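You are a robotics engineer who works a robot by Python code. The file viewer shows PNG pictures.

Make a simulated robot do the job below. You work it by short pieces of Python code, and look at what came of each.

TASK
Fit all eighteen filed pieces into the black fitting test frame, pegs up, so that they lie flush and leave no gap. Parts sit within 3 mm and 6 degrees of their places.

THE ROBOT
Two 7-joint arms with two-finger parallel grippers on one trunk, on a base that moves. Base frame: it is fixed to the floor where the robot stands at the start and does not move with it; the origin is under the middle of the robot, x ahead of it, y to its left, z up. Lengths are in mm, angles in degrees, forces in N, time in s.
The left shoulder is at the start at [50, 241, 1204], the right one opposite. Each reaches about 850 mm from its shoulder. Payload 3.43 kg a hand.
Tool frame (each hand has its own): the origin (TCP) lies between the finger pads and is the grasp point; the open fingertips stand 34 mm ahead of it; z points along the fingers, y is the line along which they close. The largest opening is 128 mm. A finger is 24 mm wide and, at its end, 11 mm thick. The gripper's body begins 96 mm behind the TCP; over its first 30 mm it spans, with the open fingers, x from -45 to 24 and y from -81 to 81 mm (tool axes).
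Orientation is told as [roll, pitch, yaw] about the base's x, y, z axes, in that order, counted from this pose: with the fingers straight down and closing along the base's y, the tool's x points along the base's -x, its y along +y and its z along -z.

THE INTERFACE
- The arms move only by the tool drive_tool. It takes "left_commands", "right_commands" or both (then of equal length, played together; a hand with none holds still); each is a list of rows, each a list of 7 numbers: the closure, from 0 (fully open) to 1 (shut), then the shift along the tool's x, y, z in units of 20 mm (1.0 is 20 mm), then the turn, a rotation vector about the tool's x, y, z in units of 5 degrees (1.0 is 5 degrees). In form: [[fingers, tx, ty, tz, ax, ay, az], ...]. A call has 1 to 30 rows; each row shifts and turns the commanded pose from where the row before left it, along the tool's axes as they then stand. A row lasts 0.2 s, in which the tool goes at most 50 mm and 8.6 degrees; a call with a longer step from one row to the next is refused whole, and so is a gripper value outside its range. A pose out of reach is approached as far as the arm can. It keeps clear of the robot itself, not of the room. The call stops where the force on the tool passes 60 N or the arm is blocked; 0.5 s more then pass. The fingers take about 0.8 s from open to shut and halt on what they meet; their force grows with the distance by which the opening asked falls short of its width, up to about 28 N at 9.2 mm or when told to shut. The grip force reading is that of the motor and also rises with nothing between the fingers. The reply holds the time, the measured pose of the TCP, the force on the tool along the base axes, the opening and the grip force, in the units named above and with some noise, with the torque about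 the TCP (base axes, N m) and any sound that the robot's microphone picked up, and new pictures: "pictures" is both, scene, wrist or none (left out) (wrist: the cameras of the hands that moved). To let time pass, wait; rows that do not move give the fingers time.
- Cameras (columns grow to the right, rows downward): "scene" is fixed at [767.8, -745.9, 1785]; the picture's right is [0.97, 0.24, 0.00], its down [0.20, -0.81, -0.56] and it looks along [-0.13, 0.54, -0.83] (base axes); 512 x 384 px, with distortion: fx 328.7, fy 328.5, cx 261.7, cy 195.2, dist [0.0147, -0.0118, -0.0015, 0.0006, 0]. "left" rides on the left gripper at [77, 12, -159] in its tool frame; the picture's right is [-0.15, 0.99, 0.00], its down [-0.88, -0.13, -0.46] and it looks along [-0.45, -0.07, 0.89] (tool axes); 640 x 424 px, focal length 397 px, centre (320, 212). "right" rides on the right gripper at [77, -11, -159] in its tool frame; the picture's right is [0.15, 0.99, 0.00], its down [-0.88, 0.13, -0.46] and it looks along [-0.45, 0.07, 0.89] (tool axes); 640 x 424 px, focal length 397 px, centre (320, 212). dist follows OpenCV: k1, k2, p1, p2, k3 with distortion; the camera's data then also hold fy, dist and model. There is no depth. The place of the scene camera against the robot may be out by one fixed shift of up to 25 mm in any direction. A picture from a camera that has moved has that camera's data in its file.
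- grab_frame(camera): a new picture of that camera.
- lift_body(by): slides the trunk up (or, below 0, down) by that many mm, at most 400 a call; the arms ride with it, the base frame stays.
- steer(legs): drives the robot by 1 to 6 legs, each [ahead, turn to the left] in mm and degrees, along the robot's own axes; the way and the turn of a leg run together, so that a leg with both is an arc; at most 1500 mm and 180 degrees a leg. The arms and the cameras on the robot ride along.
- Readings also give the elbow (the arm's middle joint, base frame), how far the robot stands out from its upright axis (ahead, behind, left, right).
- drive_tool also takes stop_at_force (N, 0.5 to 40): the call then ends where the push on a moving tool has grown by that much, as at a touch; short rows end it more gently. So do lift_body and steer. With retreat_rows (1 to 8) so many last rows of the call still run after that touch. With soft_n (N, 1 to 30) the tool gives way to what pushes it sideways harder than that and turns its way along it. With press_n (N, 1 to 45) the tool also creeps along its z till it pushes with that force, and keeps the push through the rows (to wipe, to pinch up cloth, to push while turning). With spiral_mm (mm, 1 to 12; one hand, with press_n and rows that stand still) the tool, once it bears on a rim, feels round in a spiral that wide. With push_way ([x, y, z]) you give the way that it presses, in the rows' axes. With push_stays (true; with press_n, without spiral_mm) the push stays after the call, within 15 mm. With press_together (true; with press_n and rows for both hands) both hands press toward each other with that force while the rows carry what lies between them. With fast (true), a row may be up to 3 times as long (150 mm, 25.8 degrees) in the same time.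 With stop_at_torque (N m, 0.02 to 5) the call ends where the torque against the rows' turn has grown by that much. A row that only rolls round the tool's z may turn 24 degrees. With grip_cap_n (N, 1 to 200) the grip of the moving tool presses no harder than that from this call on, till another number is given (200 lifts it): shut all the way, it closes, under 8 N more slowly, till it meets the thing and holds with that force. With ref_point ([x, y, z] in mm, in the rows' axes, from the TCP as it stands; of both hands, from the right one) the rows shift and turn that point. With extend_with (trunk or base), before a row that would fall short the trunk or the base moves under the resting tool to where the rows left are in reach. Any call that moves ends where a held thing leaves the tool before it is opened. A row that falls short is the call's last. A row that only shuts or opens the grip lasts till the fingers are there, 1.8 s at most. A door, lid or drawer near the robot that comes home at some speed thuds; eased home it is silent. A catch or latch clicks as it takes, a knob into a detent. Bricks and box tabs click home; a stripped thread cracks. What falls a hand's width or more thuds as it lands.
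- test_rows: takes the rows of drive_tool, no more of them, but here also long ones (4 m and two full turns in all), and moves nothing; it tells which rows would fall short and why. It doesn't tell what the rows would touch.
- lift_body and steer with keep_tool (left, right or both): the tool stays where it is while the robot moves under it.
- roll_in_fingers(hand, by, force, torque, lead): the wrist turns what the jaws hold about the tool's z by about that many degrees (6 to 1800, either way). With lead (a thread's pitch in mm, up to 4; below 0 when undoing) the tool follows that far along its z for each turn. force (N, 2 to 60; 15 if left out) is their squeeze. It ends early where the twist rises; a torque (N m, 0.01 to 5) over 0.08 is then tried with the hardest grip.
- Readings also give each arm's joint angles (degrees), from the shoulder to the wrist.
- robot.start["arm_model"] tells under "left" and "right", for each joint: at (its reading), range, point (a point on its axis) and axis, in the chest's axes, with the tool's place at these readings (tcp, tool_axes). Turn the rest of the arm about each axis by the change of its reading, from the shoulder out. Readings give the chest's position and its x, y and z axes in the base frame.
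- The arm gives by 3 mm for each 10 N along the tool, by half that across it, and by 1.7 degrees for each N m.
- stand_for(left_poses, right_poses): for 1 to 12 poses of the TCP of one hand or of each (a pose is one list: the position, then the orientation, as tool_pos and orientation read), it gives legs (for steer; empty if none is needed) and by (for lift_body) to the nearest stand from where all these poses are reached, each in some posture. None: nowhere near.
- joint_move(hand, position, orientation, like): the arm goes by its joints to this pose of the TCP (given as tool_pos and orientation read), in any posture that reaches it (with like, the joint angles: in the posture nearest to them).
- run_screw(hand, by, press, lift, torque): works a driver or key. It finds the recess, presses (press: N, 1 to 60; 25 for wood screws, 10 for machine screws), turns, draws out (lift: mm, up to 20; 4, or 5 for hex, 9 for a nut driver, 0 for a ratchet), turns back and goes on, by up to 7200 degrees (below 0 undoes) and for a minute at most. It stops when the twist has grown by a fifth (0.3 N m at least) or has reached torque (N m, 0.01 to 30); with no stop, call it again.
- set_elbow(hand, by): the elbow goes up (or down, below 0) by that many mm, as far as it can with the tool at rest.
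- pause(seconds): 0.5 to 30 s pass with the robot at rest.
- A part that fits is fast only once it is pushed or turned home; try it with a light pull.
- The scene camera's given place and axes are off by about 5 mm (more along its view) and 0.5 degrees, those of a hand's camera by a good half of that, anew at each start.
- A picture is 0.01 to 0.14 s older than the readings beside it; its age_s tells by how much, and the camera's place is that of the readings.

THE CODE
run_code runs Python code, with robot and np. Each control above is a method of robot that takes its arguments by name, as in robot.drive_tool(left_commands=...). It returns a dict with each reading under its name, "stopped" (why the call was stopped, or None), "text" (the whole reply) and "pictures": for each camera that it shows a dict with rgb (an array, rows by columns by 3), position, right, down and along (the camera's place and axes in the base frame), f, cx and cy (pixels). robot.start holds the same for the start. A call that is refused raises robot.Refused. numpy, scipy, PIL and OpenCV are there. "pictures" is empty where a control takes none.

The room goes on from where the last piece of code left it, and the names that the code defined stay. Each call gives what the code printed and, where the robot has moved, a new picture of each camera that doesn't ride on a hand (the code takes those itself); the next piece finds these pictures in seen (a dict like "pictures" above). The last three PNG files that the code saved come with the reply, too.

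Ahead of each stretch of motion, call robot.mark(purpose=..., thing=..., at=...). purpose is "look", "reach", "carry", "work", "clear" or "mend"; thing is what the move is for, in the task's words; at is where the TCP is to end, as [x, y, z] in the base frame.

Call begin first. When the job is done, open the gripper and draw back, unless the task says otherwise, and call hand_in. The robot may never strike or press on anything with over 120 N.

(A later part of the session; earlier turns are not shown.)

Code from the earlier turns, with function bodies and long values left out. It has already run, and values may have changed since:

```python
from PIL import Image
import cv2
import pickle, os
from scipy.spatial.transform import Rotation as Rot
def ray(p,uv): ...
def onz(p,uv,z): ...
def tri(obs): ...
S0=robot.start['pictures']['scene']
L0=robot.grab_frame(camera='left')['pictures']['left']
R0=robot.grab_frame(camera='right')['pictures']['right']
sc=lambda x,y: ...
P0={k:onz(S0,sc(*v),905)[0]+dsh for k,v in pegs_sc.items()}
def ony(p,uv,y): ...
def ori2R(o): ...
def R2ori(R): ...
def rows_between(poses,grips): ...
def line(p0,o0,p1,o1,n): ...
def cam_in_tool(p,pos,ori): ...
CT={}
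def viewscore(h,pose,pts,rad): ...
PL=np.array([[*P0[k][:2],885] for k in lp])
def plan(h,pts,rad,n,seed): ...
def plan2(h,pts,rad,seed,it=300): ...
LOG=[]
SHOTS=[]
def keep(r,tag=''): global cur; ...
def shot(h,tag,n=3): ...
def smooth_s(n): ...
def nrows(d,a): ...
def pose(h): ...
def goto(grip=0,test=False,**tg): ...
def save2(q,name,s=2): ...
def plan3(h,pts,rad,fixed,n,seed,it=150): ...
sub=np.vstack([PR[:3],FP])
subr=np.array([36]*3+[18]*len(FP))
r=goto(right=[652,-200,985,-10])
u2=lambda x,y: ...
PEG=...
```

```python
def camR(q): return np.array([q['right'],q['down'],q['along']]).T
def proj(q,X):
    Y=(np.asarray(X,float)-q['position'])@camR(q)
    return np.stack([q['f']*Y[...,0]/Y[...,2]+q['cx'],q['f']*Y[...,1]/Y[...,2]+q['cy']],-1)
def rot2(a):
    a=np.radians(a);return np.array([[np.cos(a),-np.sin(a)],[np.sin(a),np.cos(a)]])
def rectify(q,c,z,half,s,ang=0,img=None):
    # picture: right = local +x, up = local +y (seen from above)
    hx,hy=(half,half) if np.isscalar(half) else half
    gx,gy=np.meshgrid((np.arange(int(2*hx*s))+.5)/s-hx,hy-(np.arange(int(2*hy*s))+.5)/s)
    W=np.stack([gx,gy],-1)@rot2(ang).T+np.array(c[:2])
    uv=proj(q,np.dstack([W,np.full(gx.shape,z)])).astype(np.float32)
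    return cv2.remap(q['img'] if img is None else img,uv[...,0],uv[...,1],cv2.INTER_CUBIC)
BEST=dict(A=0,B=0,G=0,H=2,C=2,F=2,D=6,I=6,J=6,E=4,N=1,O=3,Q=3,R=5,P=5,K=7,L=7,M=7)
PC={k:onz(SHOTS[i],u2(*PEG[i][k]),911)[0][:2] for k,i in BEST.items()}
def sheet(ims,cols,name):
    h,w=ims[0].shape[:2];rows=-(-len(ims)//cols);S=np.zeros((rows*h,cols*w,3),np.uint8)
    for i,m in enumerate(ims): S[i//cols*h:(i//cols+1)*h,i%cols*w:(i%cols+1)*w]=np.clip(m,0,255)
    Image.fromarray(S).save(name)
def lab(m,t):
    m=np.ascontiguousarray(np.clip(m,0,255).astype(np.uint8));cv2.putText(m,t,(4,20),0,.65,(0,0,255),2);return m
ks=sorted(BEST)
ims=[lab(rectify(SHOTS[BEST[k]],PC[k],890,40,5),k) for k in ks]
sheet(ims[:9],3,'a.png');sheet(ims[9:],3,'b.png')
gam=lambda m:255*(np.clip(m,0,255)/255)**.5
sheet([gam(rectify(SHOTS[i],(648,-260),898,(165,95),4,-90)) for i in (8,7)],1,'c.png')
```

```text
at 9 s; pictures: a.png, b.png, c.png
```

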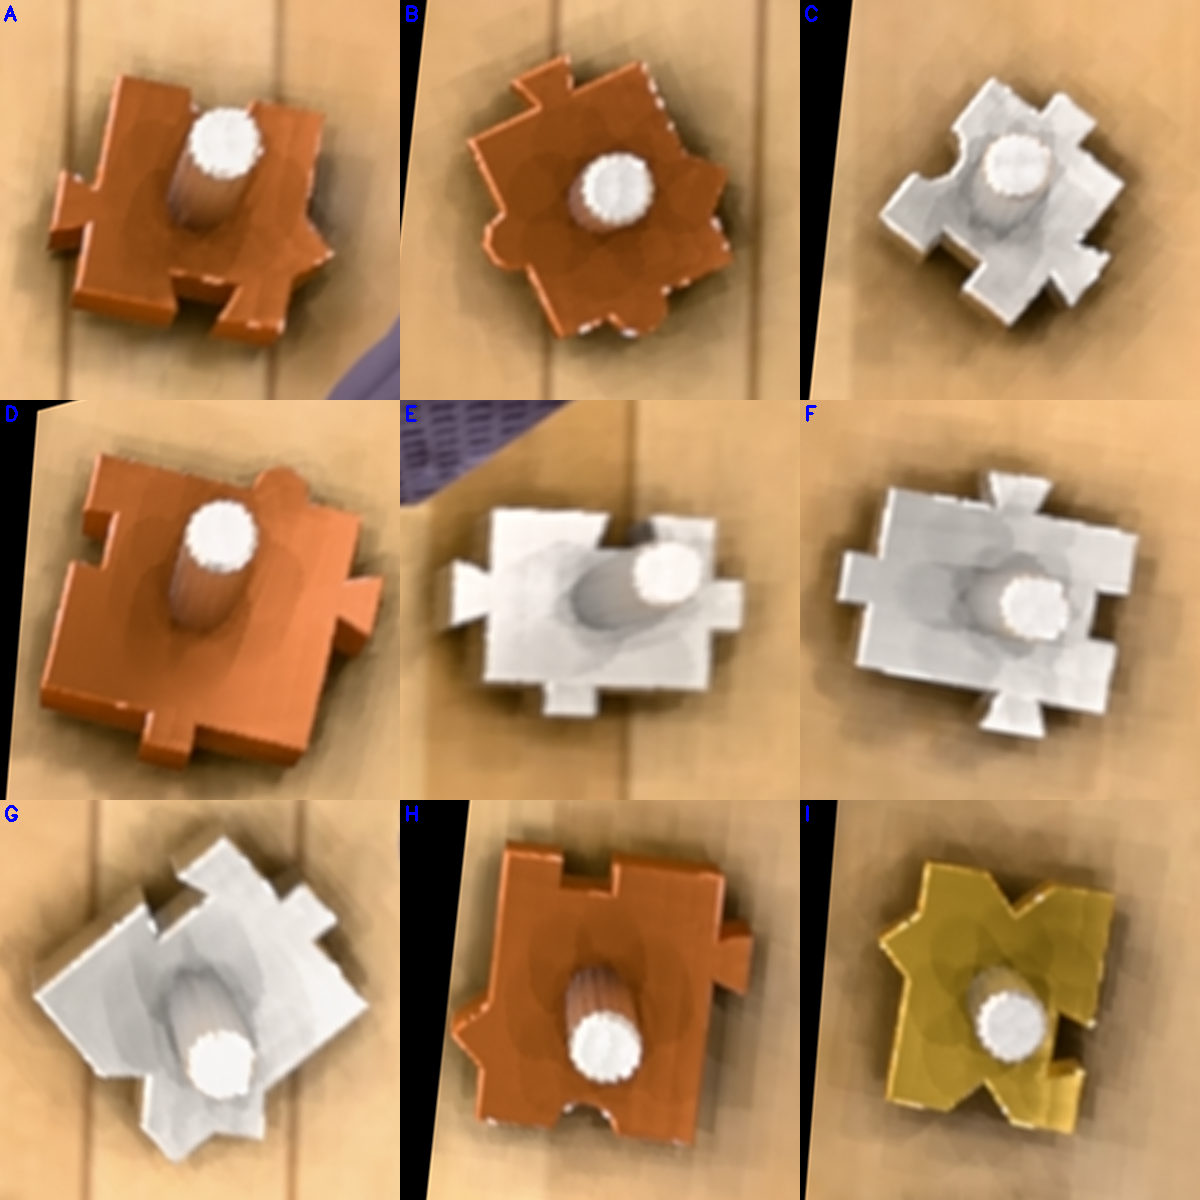

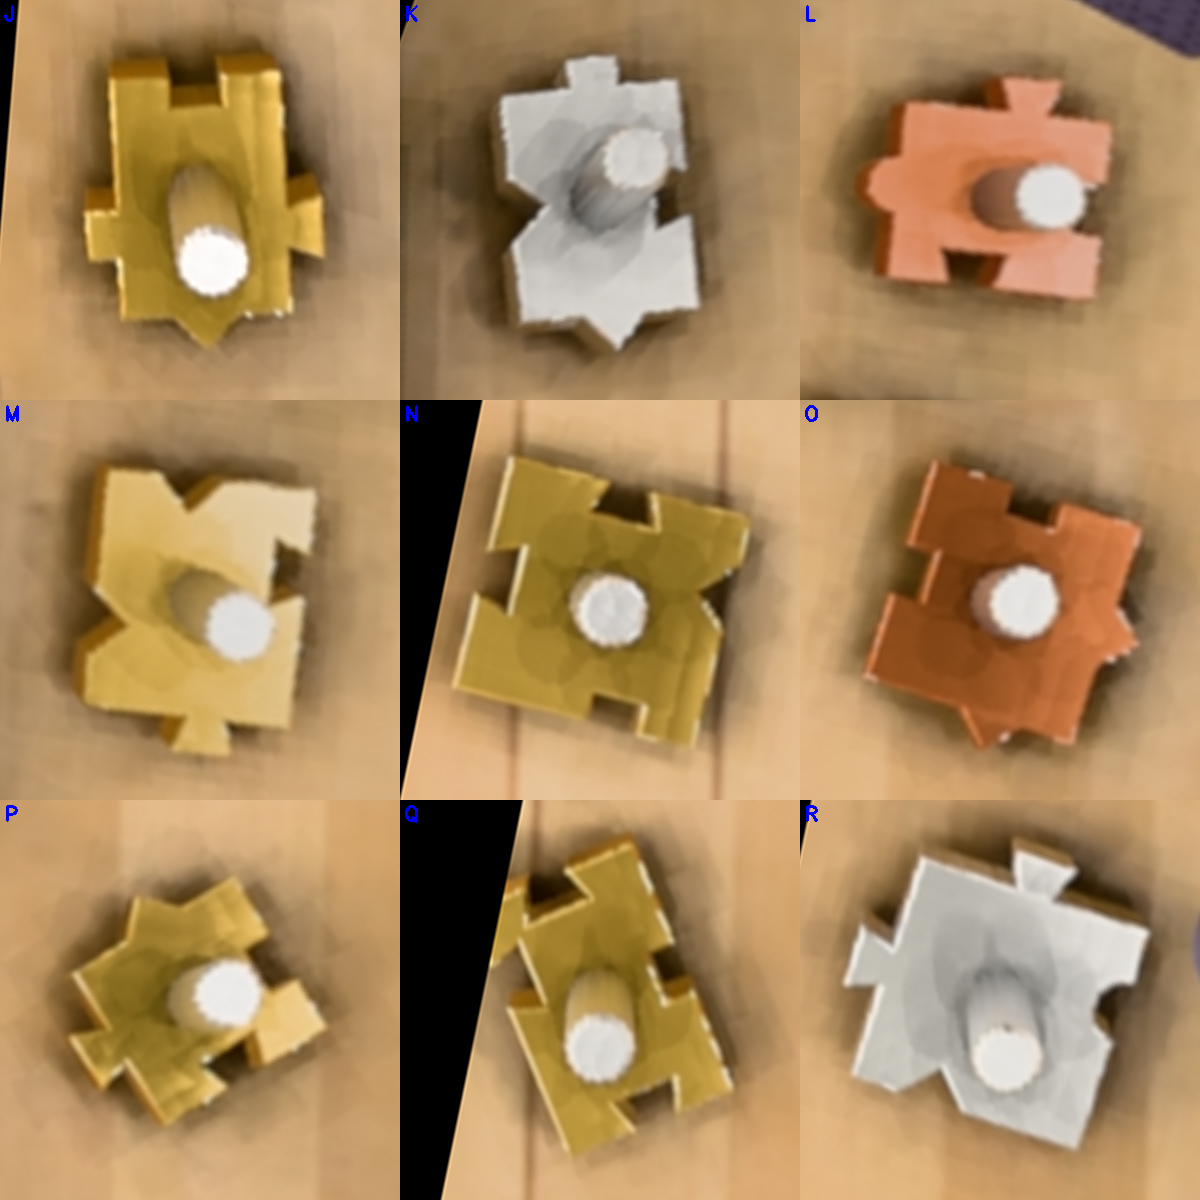

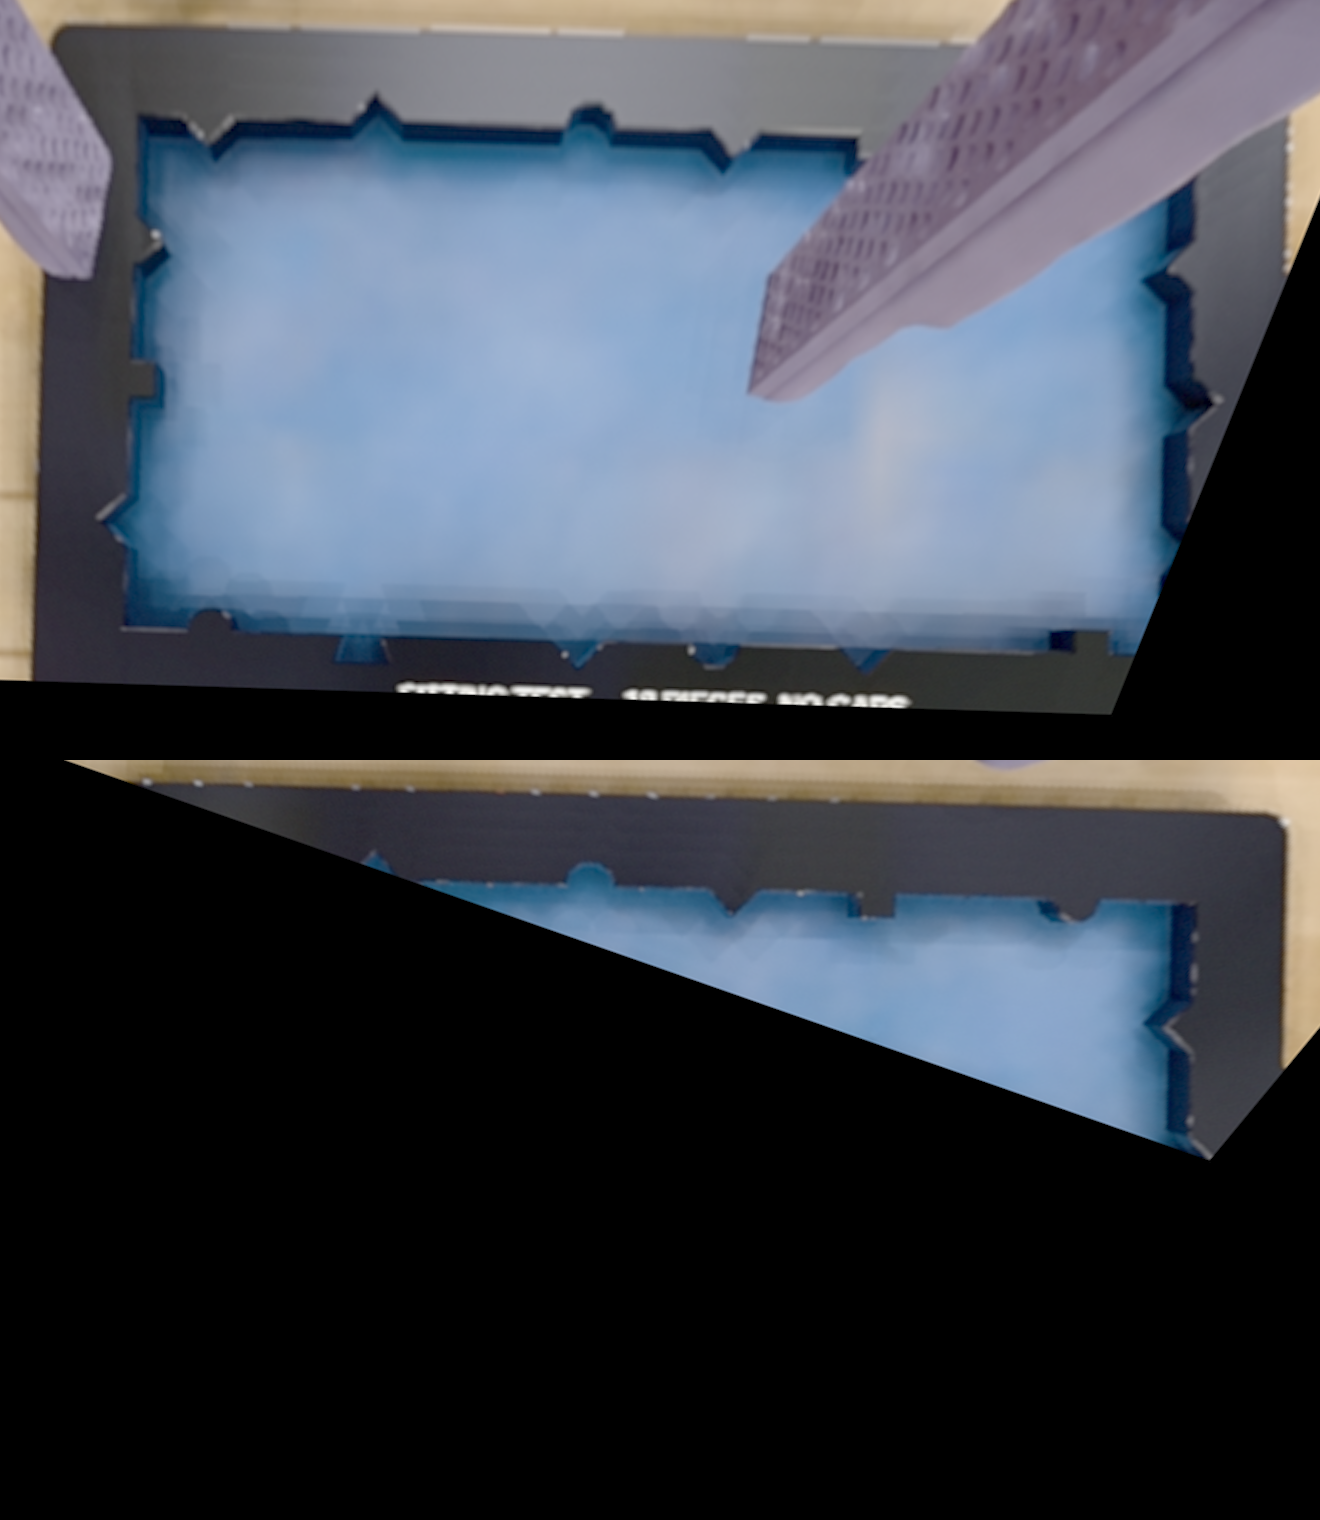

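```python
ANN={
'A':([(77,291),(281,326),(322,115),(122,77)],[('D',-1,(203,313)),('V',1,(300,248)),('?',-1,(222,96)),('D',1,(93,205))]),
'B':([(563,337),(731,260),(641,63),(471,142)],[('R',1,(640,303)),('V',1,(697,186)),('D',1,(556,101)),('R',1,(517,241))]),
'C':([(1009,324),(1123,184),(995,79),(882,215)],[('D',1,(1062,259)),('S',1,(1059,131)),('R',-1,(937,152)),('S',-1,(947,270))]),
'D':([(43,689),(303,750),(361,517),(102,455)],[('S',1,(172,719)),('D',1,(338,607)),('R',1,(281,498)),('S',-1,(82,537))]),
'E':([(484,680),(708,689),(716,520),(491,510)],[('S',1,(571,683)),('S',1,(712,605)),('D',-1,(631,516)),('D',1,(488,595))]),
'F':([(857,664),(1104,713),(1137,536),(890,489)],[('D',1,(1017,696)),('S',-1,(1121,620)),('D',1,(1016,513)),('S',1,(871,580))]),
'G':([(177,1161),(368,1005),(224,838),(36,996)],[('V',1,(240,1110)),('S',1,(298,921)),('D',-1,(162,891)),('V',-1,(120,1095))]),
'H':([(479,1117),(694,1142),(723,875),(506,852)],[('R',-1,(585,1129)),('D',1,(714,961)),('S',-1,(587,861)),('V',1,(488,1034))]),
'I':([(888,1099),(1074,1131),(1114,896),(927,863)],[('V',-1,(981,1115)),('D',-1,(1088,1047)),('V',-1,(1020,879)),('V',1,(912,945))]),
'J':([(121,318),(291,314),(280,72),(112,77)],[('V',1,(208,316)),('D',1,(287,227)),('S',-1,(196,75)),('S',1,(118,234))]),
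'K':([(523,323),(699,306),(678,80),(501,97)],[('V',1,(613,314)),('D',-1,(689,192)),('S',1,(592,88)),('V',-1,(512,212))]),
'L':([(890,275),(1094,297),(1111,124),(906,102)],[('D',-1,(974,284)),('?',-1,(1103,211)),('D',1,(1031,115)),('R',1,(898,185))]),
'M':([(85,704),(290,727),(316,491),(108,468)],[('D',1,(203,717)),('D',-1,(307,575)),('V',-1,(192,477)),('V',-1,(95,621))]),
'N':([(455,685),(695,746),(750,518),(511,457)],[('S',-1,(612,725)),('V',-1,(728,602)),('D',-1,(631,487)),('D',-1,(483,573))]),
'O':([(867,676),(1072,743),(1140,528),(935,462)],[('V',1,(991,717)),('V',1,(1107,633)),('S',-1,(1035,494)),('S',-1,(901,571))]),
'P':([(167,1122),(326,1027),(235,879),(75,975)],[('S',-1,(241,1078)),('?',-1,(285,960)),('V',1,(158,925)),('D',1,(119,1045))]),
'Q':([(571,1155),(732,1087),(634,848),(472,916)],[('D',-1,(657,1119)),('S',-1,(685,971)),('D',-1,(548,884)),('?',-1,(505,990))]),
'R':([(853,1074),(1078,1148),(1147,931),(922,859)],[('V',-1,(931,1099)),('R',-1,(1121,1012)),('D',1,(1036,895)),('D',1,(887,967))]),
}
PM={}
for n,k in enumerate(ks):
    i=n%9;o=np.array([i%3*400+200,i//3*400+200])
    w=lambda p:PC[k]+(np.array(p)-o)/5*[1,-1]
    c=np.array([w(p) for p in ANN[k][0]]);ctr=c.mean(0)
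    ex=(c[1]-c[0]+c[2]-c[3])/2;ey=(c[2]-c[1]+c[3]-c[0])/2
    ang=np.degrees(np.arctan2(ex[1]-ey[0],ex[0]+ey[1]))
    sides=[]
    for j,(t,sg,p) in enumerate(ANN[k][1]):
        d=rot2(ang+90*j)[:,0];sides.append((t,sg,float((w(p)-ctr)@d)))
    PM[k]=dict(c=ctr,ang=ang,w=np.linalg.norm(ex),h=np.linalg.norm(ey),sides=sides)
    print(k,ctr,ctr-PC[k],'%.1f  %.1f x %.1f'%(ang,PM[k]['w'],PM[k]['h']),[(t,s,round(o_,1)) for t,s,o_ in sides])
# frame, local u to the right (base -y), v up (base +x); origin bottom-left corner
FW,FH=264.8,128.2
topf=[('V',-1,(209-139)/4),('V',1,(377-139)/4),('R',1,(590-139)/4),('V',-1,(735-139)/4),('S',-1,(879-139)/4),('R',-1,(1080-139)/4)]
botf=[('R',-1,(210-123)/4),('D',1,(362-123)/4),('V',1,(579-123)/4),('R',1,(714-123)/4),('V',1,(865-123)/4),('S',-1,(1092-123)/4)]
leff=[('V',1,(628-519)/4),('S',-1,(628-379)/4),('V',-1,(628-240)/4)]
rigf=[('R',1,(657-555)/4),('V',1,(657-402)/4),('V',-1,(657-268)/4)]
def var(k,r):
    m=PM[k];w,h=(m['w'],m['h']) if r%2==0 else (m['h'],m['w'])
    return w,h,[m['sides'][(j-r)%4] for j in range(4)]   # piece turned by r*90 ccw; sides: bottom,right,top,left
def tc(a,b): return 0 if a==b or '?' in(a,b) else (6 if {a,b}=={'S','D'} else 15)
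sols=[];GAP=1.2
def rec(n,used,grid,cost):
    if cost>60: return
    if n==18: sols.append((cost,dict(grid)));return
    ci,ri=divmod(n,3)
    for k in ks:
        if k in used: continue
        for r in range(4):
            w,h,s=var(k,r);c=0
            x0=GAP if ci==0 else grid[ci-1,ri][2]+grid[ci-1,ri][4]/2+GAP
            y0=GAP if ri==0 else grid[ci,ri-1][3]+grid[ci,ri-1][5]/2+GAP
            cx,cy=x0+w/2,y0+h/2;req=[]
            if ri==0: req.append((0,botf[ci][0],botf[ci][1],botf[ci][2]-cx))
            else: g=grid[ci,ri-1];req.append((0,g[6][2][0],-g[6][2][1],-g[6][2][2]));c+=(w-g[4])**2*.5
            if ci==0: req.append((3,leff[ri][0],leff[ri][1],cy-leff[ri][2]))
            else: g=grid[ci-1,ri];req.append((3,g[6][1][0],-g[6][1][1],-g[6][1][2]));c+=(h-g[5])**2*.5
            if ri==2: req.append((2,topf[ci][0],topf[ci][1],cx-topf[ci][2]))
            if ci==5: req.append((1,rigf[ri][0],rigf[ri][1],rigf[ri][2]-cy))
            for j,t,sg,o in req:
                c+=tc(t,s[j][0])+(100 if sg!=s[j][1] else 0)+.3*(o-s[j][2])**2
            if c<25:
                grid[ci,ri]=(k,r,cx,cy,w,h,s,c);rec(n+1,used|{k},grid,cost+c);del grid[ci,ri]
rec(0,set(),{},0);sols.sort(key=lambda x:x[0]);print(len(sols))
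for c,g in sols[:3]:
    print(c)
    for ri in (2,1,0): print('  '.join('%s%d %.1fx%.1f(%.1f)'%(g[ci,ri][0],g[ci,ri][1],g[ci,ri][4],g[ci,ri][5],g[ci,ri][7]) for ci in range(6)))
```

```text
A [571.16 286.06] [ 0.1  -0.45] -10.9  41.1 x 43.4 [('D', -1, 4.7), ('V', 1, -5.2), ('?', -1, -0.2), ('D', 1, 4.6)]
B [552.43 182.62] [ 0.3 -0.1] 24.8  37.2 x 43.2 [('R', 1, -1.6), ('V', 1, -5.4), ('D', 1, -0.1), ('R', 1, 0.2)]
C [699.42 234.21] [ 0.45 -0.1 ] 50.3  35.7 x 33.3 [('D', 1, -1.4), ('S', 1, 0.1), ('R', -1, 0.9), ('S', -1, 0.4)]
D [793.27 250.51] [ 0.45 -0.55] -13.7  53.3 x 48.1 [('S', 1, -0.4), ('D', 1, 5.6), ('R', 1, -10.3), ('S', -1, -7.1)]
E [910.56 217.82] [-0.05  0.05] -2.5  44.9 x 33.9 [('S', 1, -5.0), ('S', 1, -0.1), ('D', -1, -5.5), ('D', 1, 0.0)]
F [742.35 144.84] [-0.6 -0.1] -10.8  50.3 x 35.8 [('D', 1, 7.5), ('S', -1, 0.8), ('D', 1, -0.4), ('S', 1, 0.7)]
G [560.73  21.27] [0.25 0.  ] 40.1  49.2 x 43.8 [('V', 1, -8.2), ('S', 1, -0.4), ('D', -1, -8.0), ('V', -1, 4.1)]
H [676.48  58.02] [0.1 0.7] -6.2  43.5 x 53.5 [('R', -1, -0.2), ('D', 1, 9.5), ('S', -1, 5.6), ('V', 1, 9.9)]
I [777.63  60.44] [0.15 0.55] -9.7  37.9 x 47.8 [('V', -1, 0.1), ('D', -1, -6.9), ('V', -1, 0.2), ('V', 1, -7.3)]
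J [775.08 -17.12] [0.2  0.95] 2.0  33.8 x 48.3 [('V', 1, 0.5), ('D', 1, -7.0), ('S', -1, 0.2), ('S', 1, 7.2)]
K [ 782.74 -143.95] [ 0.05 -0.3 ] 5.5  35.5 x 45.4 [('V', 1, 0.4), ('D', -1, 0.2), ('S', 1, -0.5), ('V', -1, 0.4)]
L [ 815.47 -229.08] [0.05 0.1 ] -5.8  41.1 x 34.8 [('D', -1, -3.5), ('?', -1, -0.2), ('D', 1, -4.4), ('R', 1, -0.8)]
M [ 792.62 -297.04] [-0.05  0.5 ] -6.1  41.6 x 47.5 [('D', 1, 3.2), ('D', -1, 6.8), ('V', -1, 4.1), ('V', -1, 6.9)]
N [ 506.34 -498.52] [ 0.55 -0.3 ] -14.0  49.4 x 46.9 [('S', -1, 7.8), ('V', -1, 6.0), ('D', -1, 0.1), ('D', -1, 0.3)]
O [ 679.31 -475.35] [ 0.7  -0.45] -17.8  43.1 x 45.0 [('V', 1, 4.6), ('V', 1, 0.5), ('S', -1, 0.6), ('S', -1, 0.3)]
P [ 799.86 -458.32] [ 0.15 -0.15] 31.3  37.2 x 34.7 [('S', -1, -1.2), ('?', -1, -1.8), ('V', 1, -0.6), ('D', 1, -0.9)]
Q [ 628.95 -581.51] [ 0.45 -0.3 ] 22.6  35.0 x 51.7 [('D', -1, 1.1), ('S', -1, -0.7), ('D', -1, 1.0), ('?', -1, -9.6)]
R [ 750.32 -597.97] [ 0.  -0.6] -17.8  47.3 x 45.4 [('V', -1, -7.3), ('R', -1, 5.7), ('D', 1, -0.2), ('D', 1, 0.1)]
0
at 9 s; pictures: none, as the robot has not moved
```

```python
GAP=0.6;rigf[0]=('?',1,rigf[0][2])
sols=[];rec(0,set(),{},0);sols.sort(key=lambda x:x[0]);print(len(sols))
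for c,g in sols[:3]:
    print(c)
    for ri in (2,1,0): print('  '.join('%s%d %.1fx%.1f(%.1f)'%(g[ci,ri][0],g[ci,ri][1],g[ci,ri][4],g[ci,ri][5],g[ci,ri][7]) for ci in range(6)))
G=sols[0][1]
CELL={v[0]:c for c,v in G.items()}
PP={v[0]:np.r_[PM[v[0]]['c'],(PM[v[0]]['ang']-90*v[1]+180)%360-180] for v in G.values()}
for name,cs in [('a.png',range(3)),('b.png',range(3,6))]:
    sheet([lab(rectify(SHOTS[BEST[G[ci,ri][0]]],PP[G[ci,ri][0]],890,35,7,PP[G[ci,ri][0]][2]),G[ci,ri][0]) for ri in (2,1,0) for ci in cs],3,name)
sheet([gam(rectify(SHOTS[i],(648,-350),898,(70,85),5,-91.5)) for i in (1,3)],2,'c.png')
```

```text
1
23.542035028508952
M0 41.6x47.5(0.2)  J2 33.8x48.3(0.6)  D0 53.3x48.1(2.3)  I2 37.9x47.8(1.1)  N2 49.4x46.9(2.0)  R1 45.4x47.3(0.7)
L2 41.1x34.8(0.0)  C1 33.3x35.7(0.7)  Q1 51.7x35.0(1.9)  P0 37.2x34.7(6.5)  F0 50.3x35.8(1.7)  K1 45.4x35.5(0.9)
A2 41.1x43.4(0.2)  E1 33.9x44.9(1.6)  H1 53.5x43.5(1.3)  B0 37.2x43.2(0.0)  G0 49.2x43.8(0.7)  O1 45.0x43.1(1.0)
at 9 s; pictures: a.png, b.png, c.png
```

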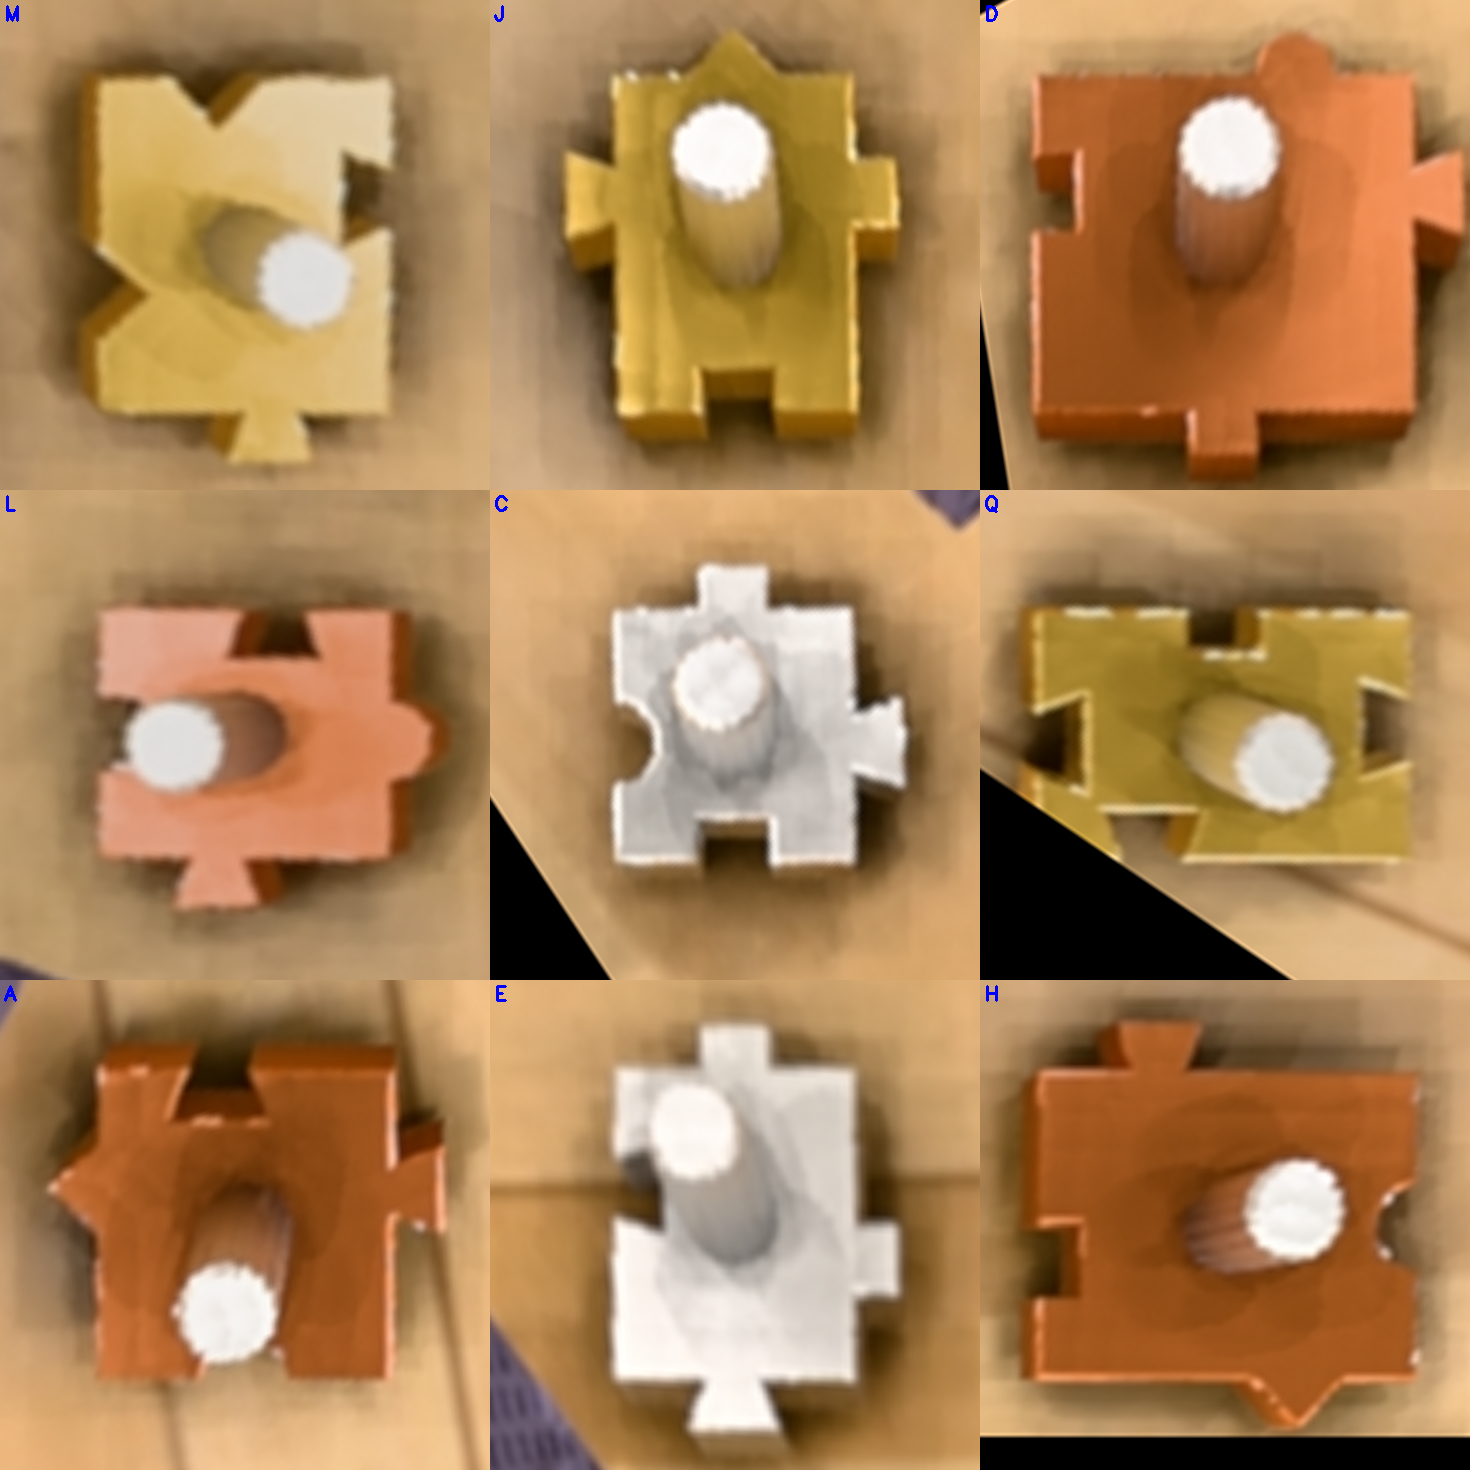

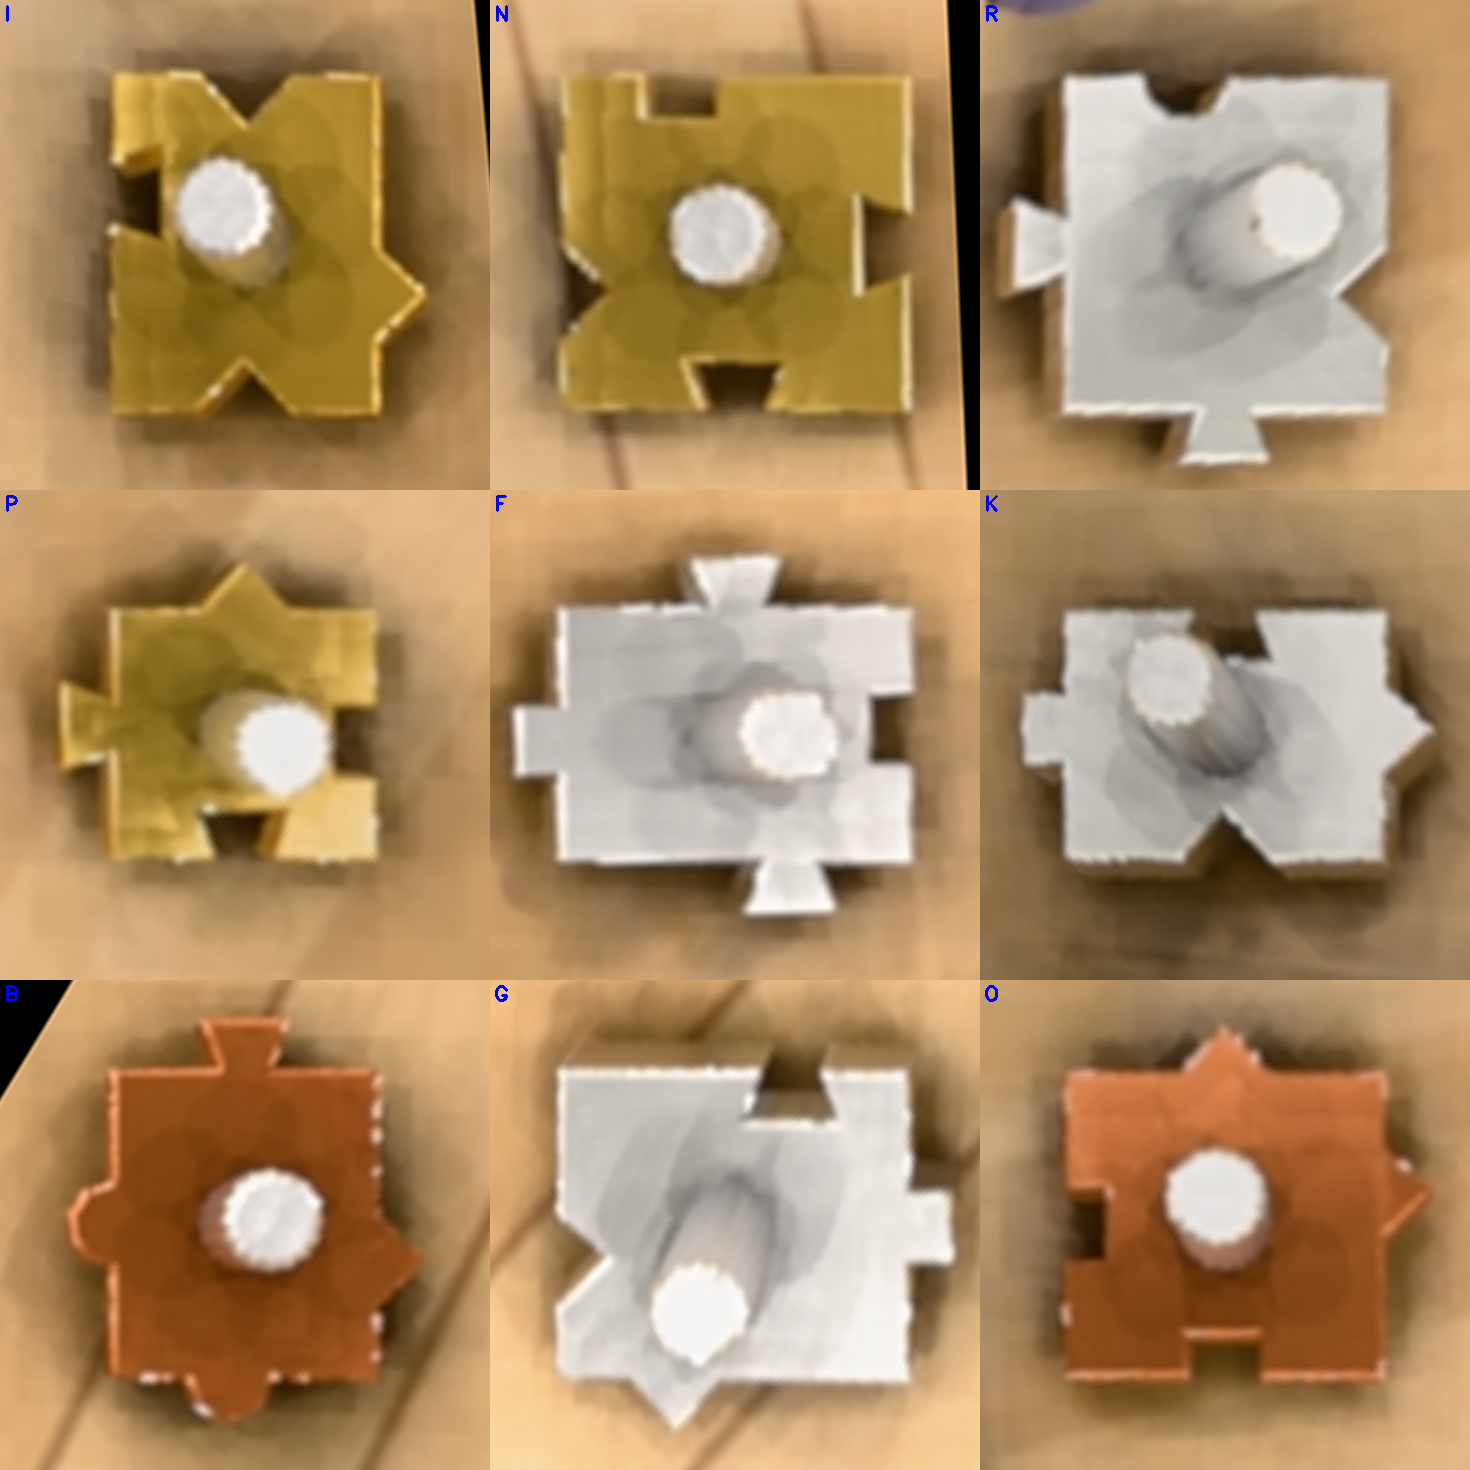

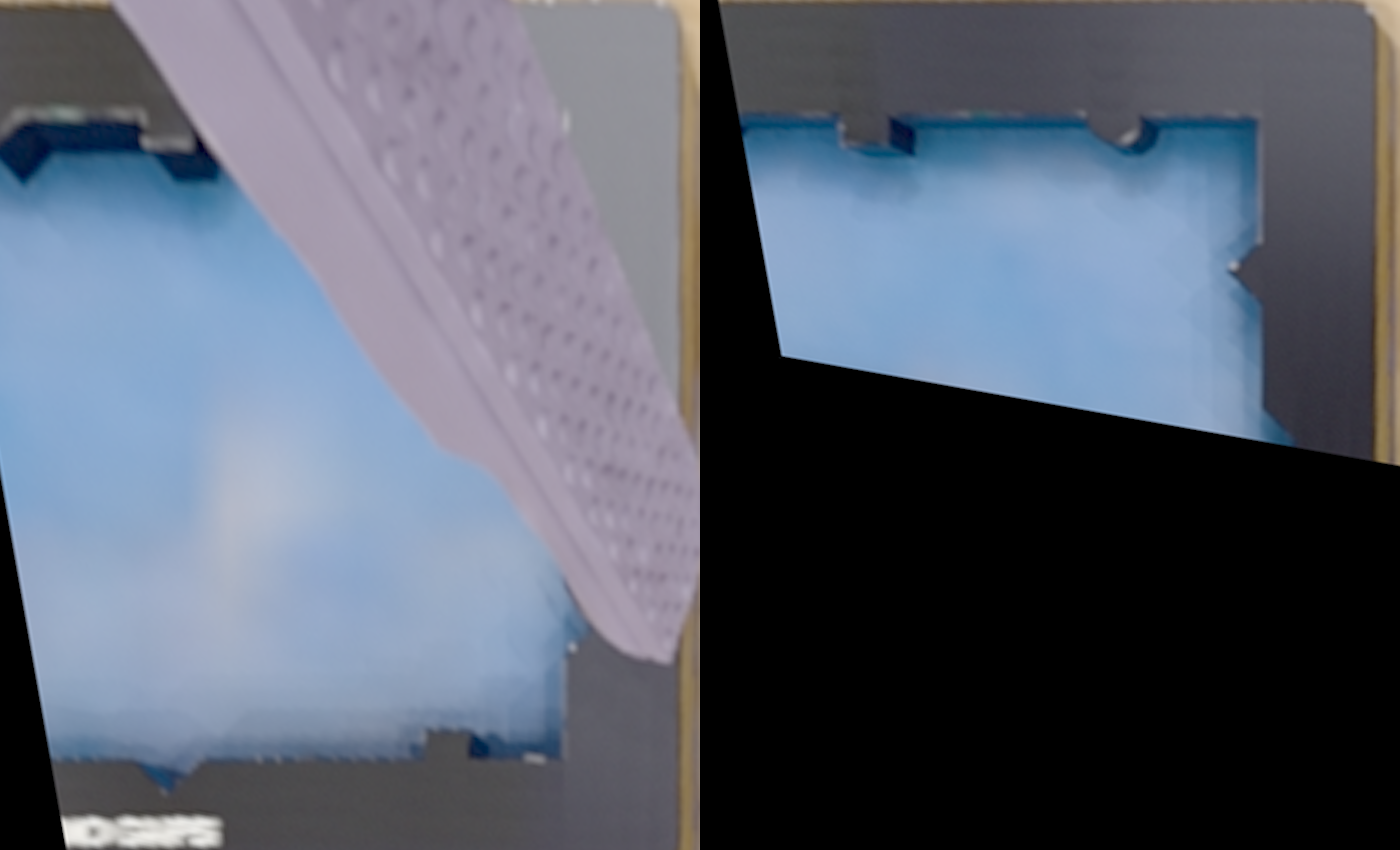

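```python
from scipy.optimize import least_squares
from scipy.ndimage import map_coordinates, gaussian_filter1d
# feature tables. HF[ri][ci]: horizontal line ri (0..3), VF[ci][ri]: vertical line ci (0..6). dir=+1: bump toward +v / +u
HT={};VT={};hpos={};vpos={}
def ty(a,b):
    s={a,b}-{'?'}
    return 'D' if s=={'S','D'} else s.pop()
for ci in range(6):
    for ri in range(4):
        lo=G[ci,ri-1][6][2] if ri>0 else None; hi=G[ci,ri][6][0] if ri<3 else None
        t=ty(lo[0] if lo else botf[ci][0],hi[0] if hi else topf[ci][0])
        HT[ci,ri]=(t,lo[1] if lo else -hi[1]); hpos[ci,ri]=np.mean(([-lo[2]] if lo else [])+([hi[2]] if hi else []))
rigf[0]=('V',1,rigf[0][2])
for ci in range(7):
    for ri in range(3):
        lo=G[ci-1,ri][6][1] if ci>0 else None; hi=G[ci,ri][6][3] if ci<6 else None
        t=ty(lo[0] if lo else leff[ri][0],hi[0] if hi else rigf[ri][0])
        VT[ci,ri]=(t,lo[1] if lo else -hi[1]); vpos[ci,ri]=np.mean(([lo[2]] if lo else [])+([-hi[2]] if hi else []))
SH=dict(W=np.array([42.,34.3,53.6,38,50,45.7]),H=np.array([44.,35.5,48.]),hp=np.array([[hpos[c,r] for r in range(4)] for c in range(6)]),vp=np.array([[vpos[c,r] for r in range(3)] for c in range(7)]),
        dim=np.array([10.2,6.2, 8.5,13,7.0, 13,6.6, 5.8,5.8]),c=np.array([0.2,0.3]))
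def feat(t,dim):
    if t=='S': a,d=dim[0]/2,dim[1];return np.array([(-a,0),(-a,d),(a,d),(a,0)])
    if t=='D': a,b,d=dim[2]/2,dim[3]/2,dim[4];return np.array([(-a,0),(-b,d),(b,d),(a,0)])
    if t=='V': a,d=dim[5]/2,dim[6];return np.array([(-a,0),(0,d),(a,0)])
    th=np.linspace(np.pi,0,7);return np.c_[dim[7]*np.cos(th),dim[8]*np.sin(th)]
def grid(S): return np.r_[0,np.cumsum(S['W'])]-S['W'].sum()/2,np.r_[0,np.cumsum(S['H'])]-S['H'].sum()/2
def cellc(S,c):
    X,Y=grid(S);return np.array([X[c[0]]+S['W'][c[0]]/2,Y[c[1]]+S['H'][c[1]]/2])
def hedge(S,X,Y,ci,ri):
    t,d=HT[ci,ri];f=feat(t,S['dim']);return np.vstack([[X[ci],Y[ri]],np.c_[(X[ci]+X[ci+1])/2+S['hp'][ci,ri]+f[:,0],Y[ri]+d*f[:,1]],[X[ci+1],Y[ri]]])
def vedge(S,X,Y,ci,ri):
    t,d=VT[ci,ri];f=feat(t,S['dim']);return np.vstack([[X[ci],Y[ri]],np.c_[X[ci]+d*f[:,1],(Y[ri]+Y[ri+1])/2+S['vp'][ci,ri]+f[:,0]],[X[ci],Y[ri+1]]])
def offs(P,c):
    e=np.roll(P,-1,0)-P;e/=np.linalg.norm(e,axis=1,keepdims=True);n=np.c_[e[:,1],-e[:,0]];m=np.roll(n,1,0)
    return P+c*(n+m)/(1+(n*m).sum(1))[:,None]
def ppoly(S,k,c=None):
    ci,ri=CELL[k];X,Y=grid(S)
    P=np.vstack([hedge(S,X,Y,ci,ri)[:-1],vedge(S,X,Y,ci+1,ri)[:-1],hedge(S,X,Y,ci,ri+1)[::-1][:-1],vedge(S,X,Y,ci,ri)[::-1][:-1]])
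    return offs(P,-(S['c'][0] if c is None else c))-cellc(S,(ci,ri))
def fpoly(S,c=None):
    X,Y=grid(S)
    P=[hedge(S,X,Y,c_,0)[(0 if c_==0 else 1):-1] for c_ in range(6)]+[vedge(S,X,Y,6,r)[(0 if r==0 else 1):-1] for r in range(3)]+[hedge(S,X,Y,c_,3)[::-1][(0 if c_==5 else 1):-1] for c_ in range(5,-1,-1)]+[vedge(S,X,Y,0,r)[::-1][(0 if r==2 else 1):-1] for r in (2,1,0)]
    return offs(np.vstack(P),S['c'][1] if c is None else c)
def samples(P,step=1.5,marg=1.2):
    I=[];T=[]
    for i in range(len(P)):
        L=np.linalg.norm(P[(i+1)%len(P)]-P[i]);n=max(1,int(round((L-2*marg)/step))+1)
        ts=[.5] if n==1 or L<2*marg+.8 else np.linspace(marg/L,1-marg/L,n)
        I+=[i]*len(ts);T+=list(ts)
    return np.array(I),np.array(T)
def ptsn(P,I,T):
    a=P[I];e=P[(I+1)%len(P)]-a;u=e/np.linalg.norm(e,axis=1,keepdims=True)
    return a+e*T[:,None],np.c_[u[:,1],-u[:,0]]
def place(P,ps): return P@rot2(ps[2]).T+ps[:2]
def up(P,z): return np.concatenate([P,np.broadcast_to(np.asarray(z,float),P.shape[:-1])[...,None]],-1)
# check the finger tips against the nominal camera
for h,ob in [('right',[(383,277),(383,362),(893,349),(869,427)]),('left',[(379,341),(402,420),(896,268),(896,356)])]:
    qs=[q for q in SHOTS if q['hand']==h]
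    t=np.mean([cam_in_tool(q,q['tool_pos'],q['ori'])[0] for q in qs],0);Rc=Rot.from_matrix([cam_in_tool(q,q['tool_pos'],q['ori'])[1] for q in qs]).mean().as_matrix()
    CT[h]=(t,Rc);qq=dict(position=t,right=Rc[:,0],down=Rc[:,1],along=Rc[:,2],f=396.6,cx=320,cy=212)
    print(h,t,Rot.from_matrix(Rc).as_euler('xyz',degrees=True));print(onz(qq,[u2(*o) for o in ob],34))
FPOSE=np.array([647.0,-260.0,-91.5])
def draw(q,polys,s=2,g=False):
    m=cv2.resize(gam(q['img']) if g else q['img'],None,fx=s,fy=s,interpolation=cv2.INTER_CUBIC).clip(0,255).astype(np.uint8)
    for X in polys: cv2.polylines(m,[np.round(((proj(q,X)+.5)*s-.5)*16).astype(np.int32)],True,(0,255,0),1,cv2.LINE_AA,4)
    return m
Image.fromarray(draw(SHOTS[8],[up(place(fpoly(SH),FPOSE),898)]+[up(place(ppoly(SH,k),PP[k]),890) for k in ks]+[up(place(ppoly(SH,k)+cellc(SH,CELL[k]),FPOSE),898) for k in ks],g=True)).save('a.png')
```

```text
right [  76.82  -12.17 -158.49] [-27.16  -0.08  81.54]
[[ 10.45 -67.41  34.  ]
 [-12.68 -67.4   34.  ]
 [ 10.61  63.77  34.  ]
 [-12.44  63.93  34.  ]]
left [  76.84   11.45 -159.56] [-27.11  -0.05  98.45]
[[ 12.94 -67.    34.  ]
 [-10.25 -67.59  34.  ]
 [ 12.8   66.07  34.  ]
 [-11.02  66.03  34.  ]]
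at 9 s; pictures: a.png
```

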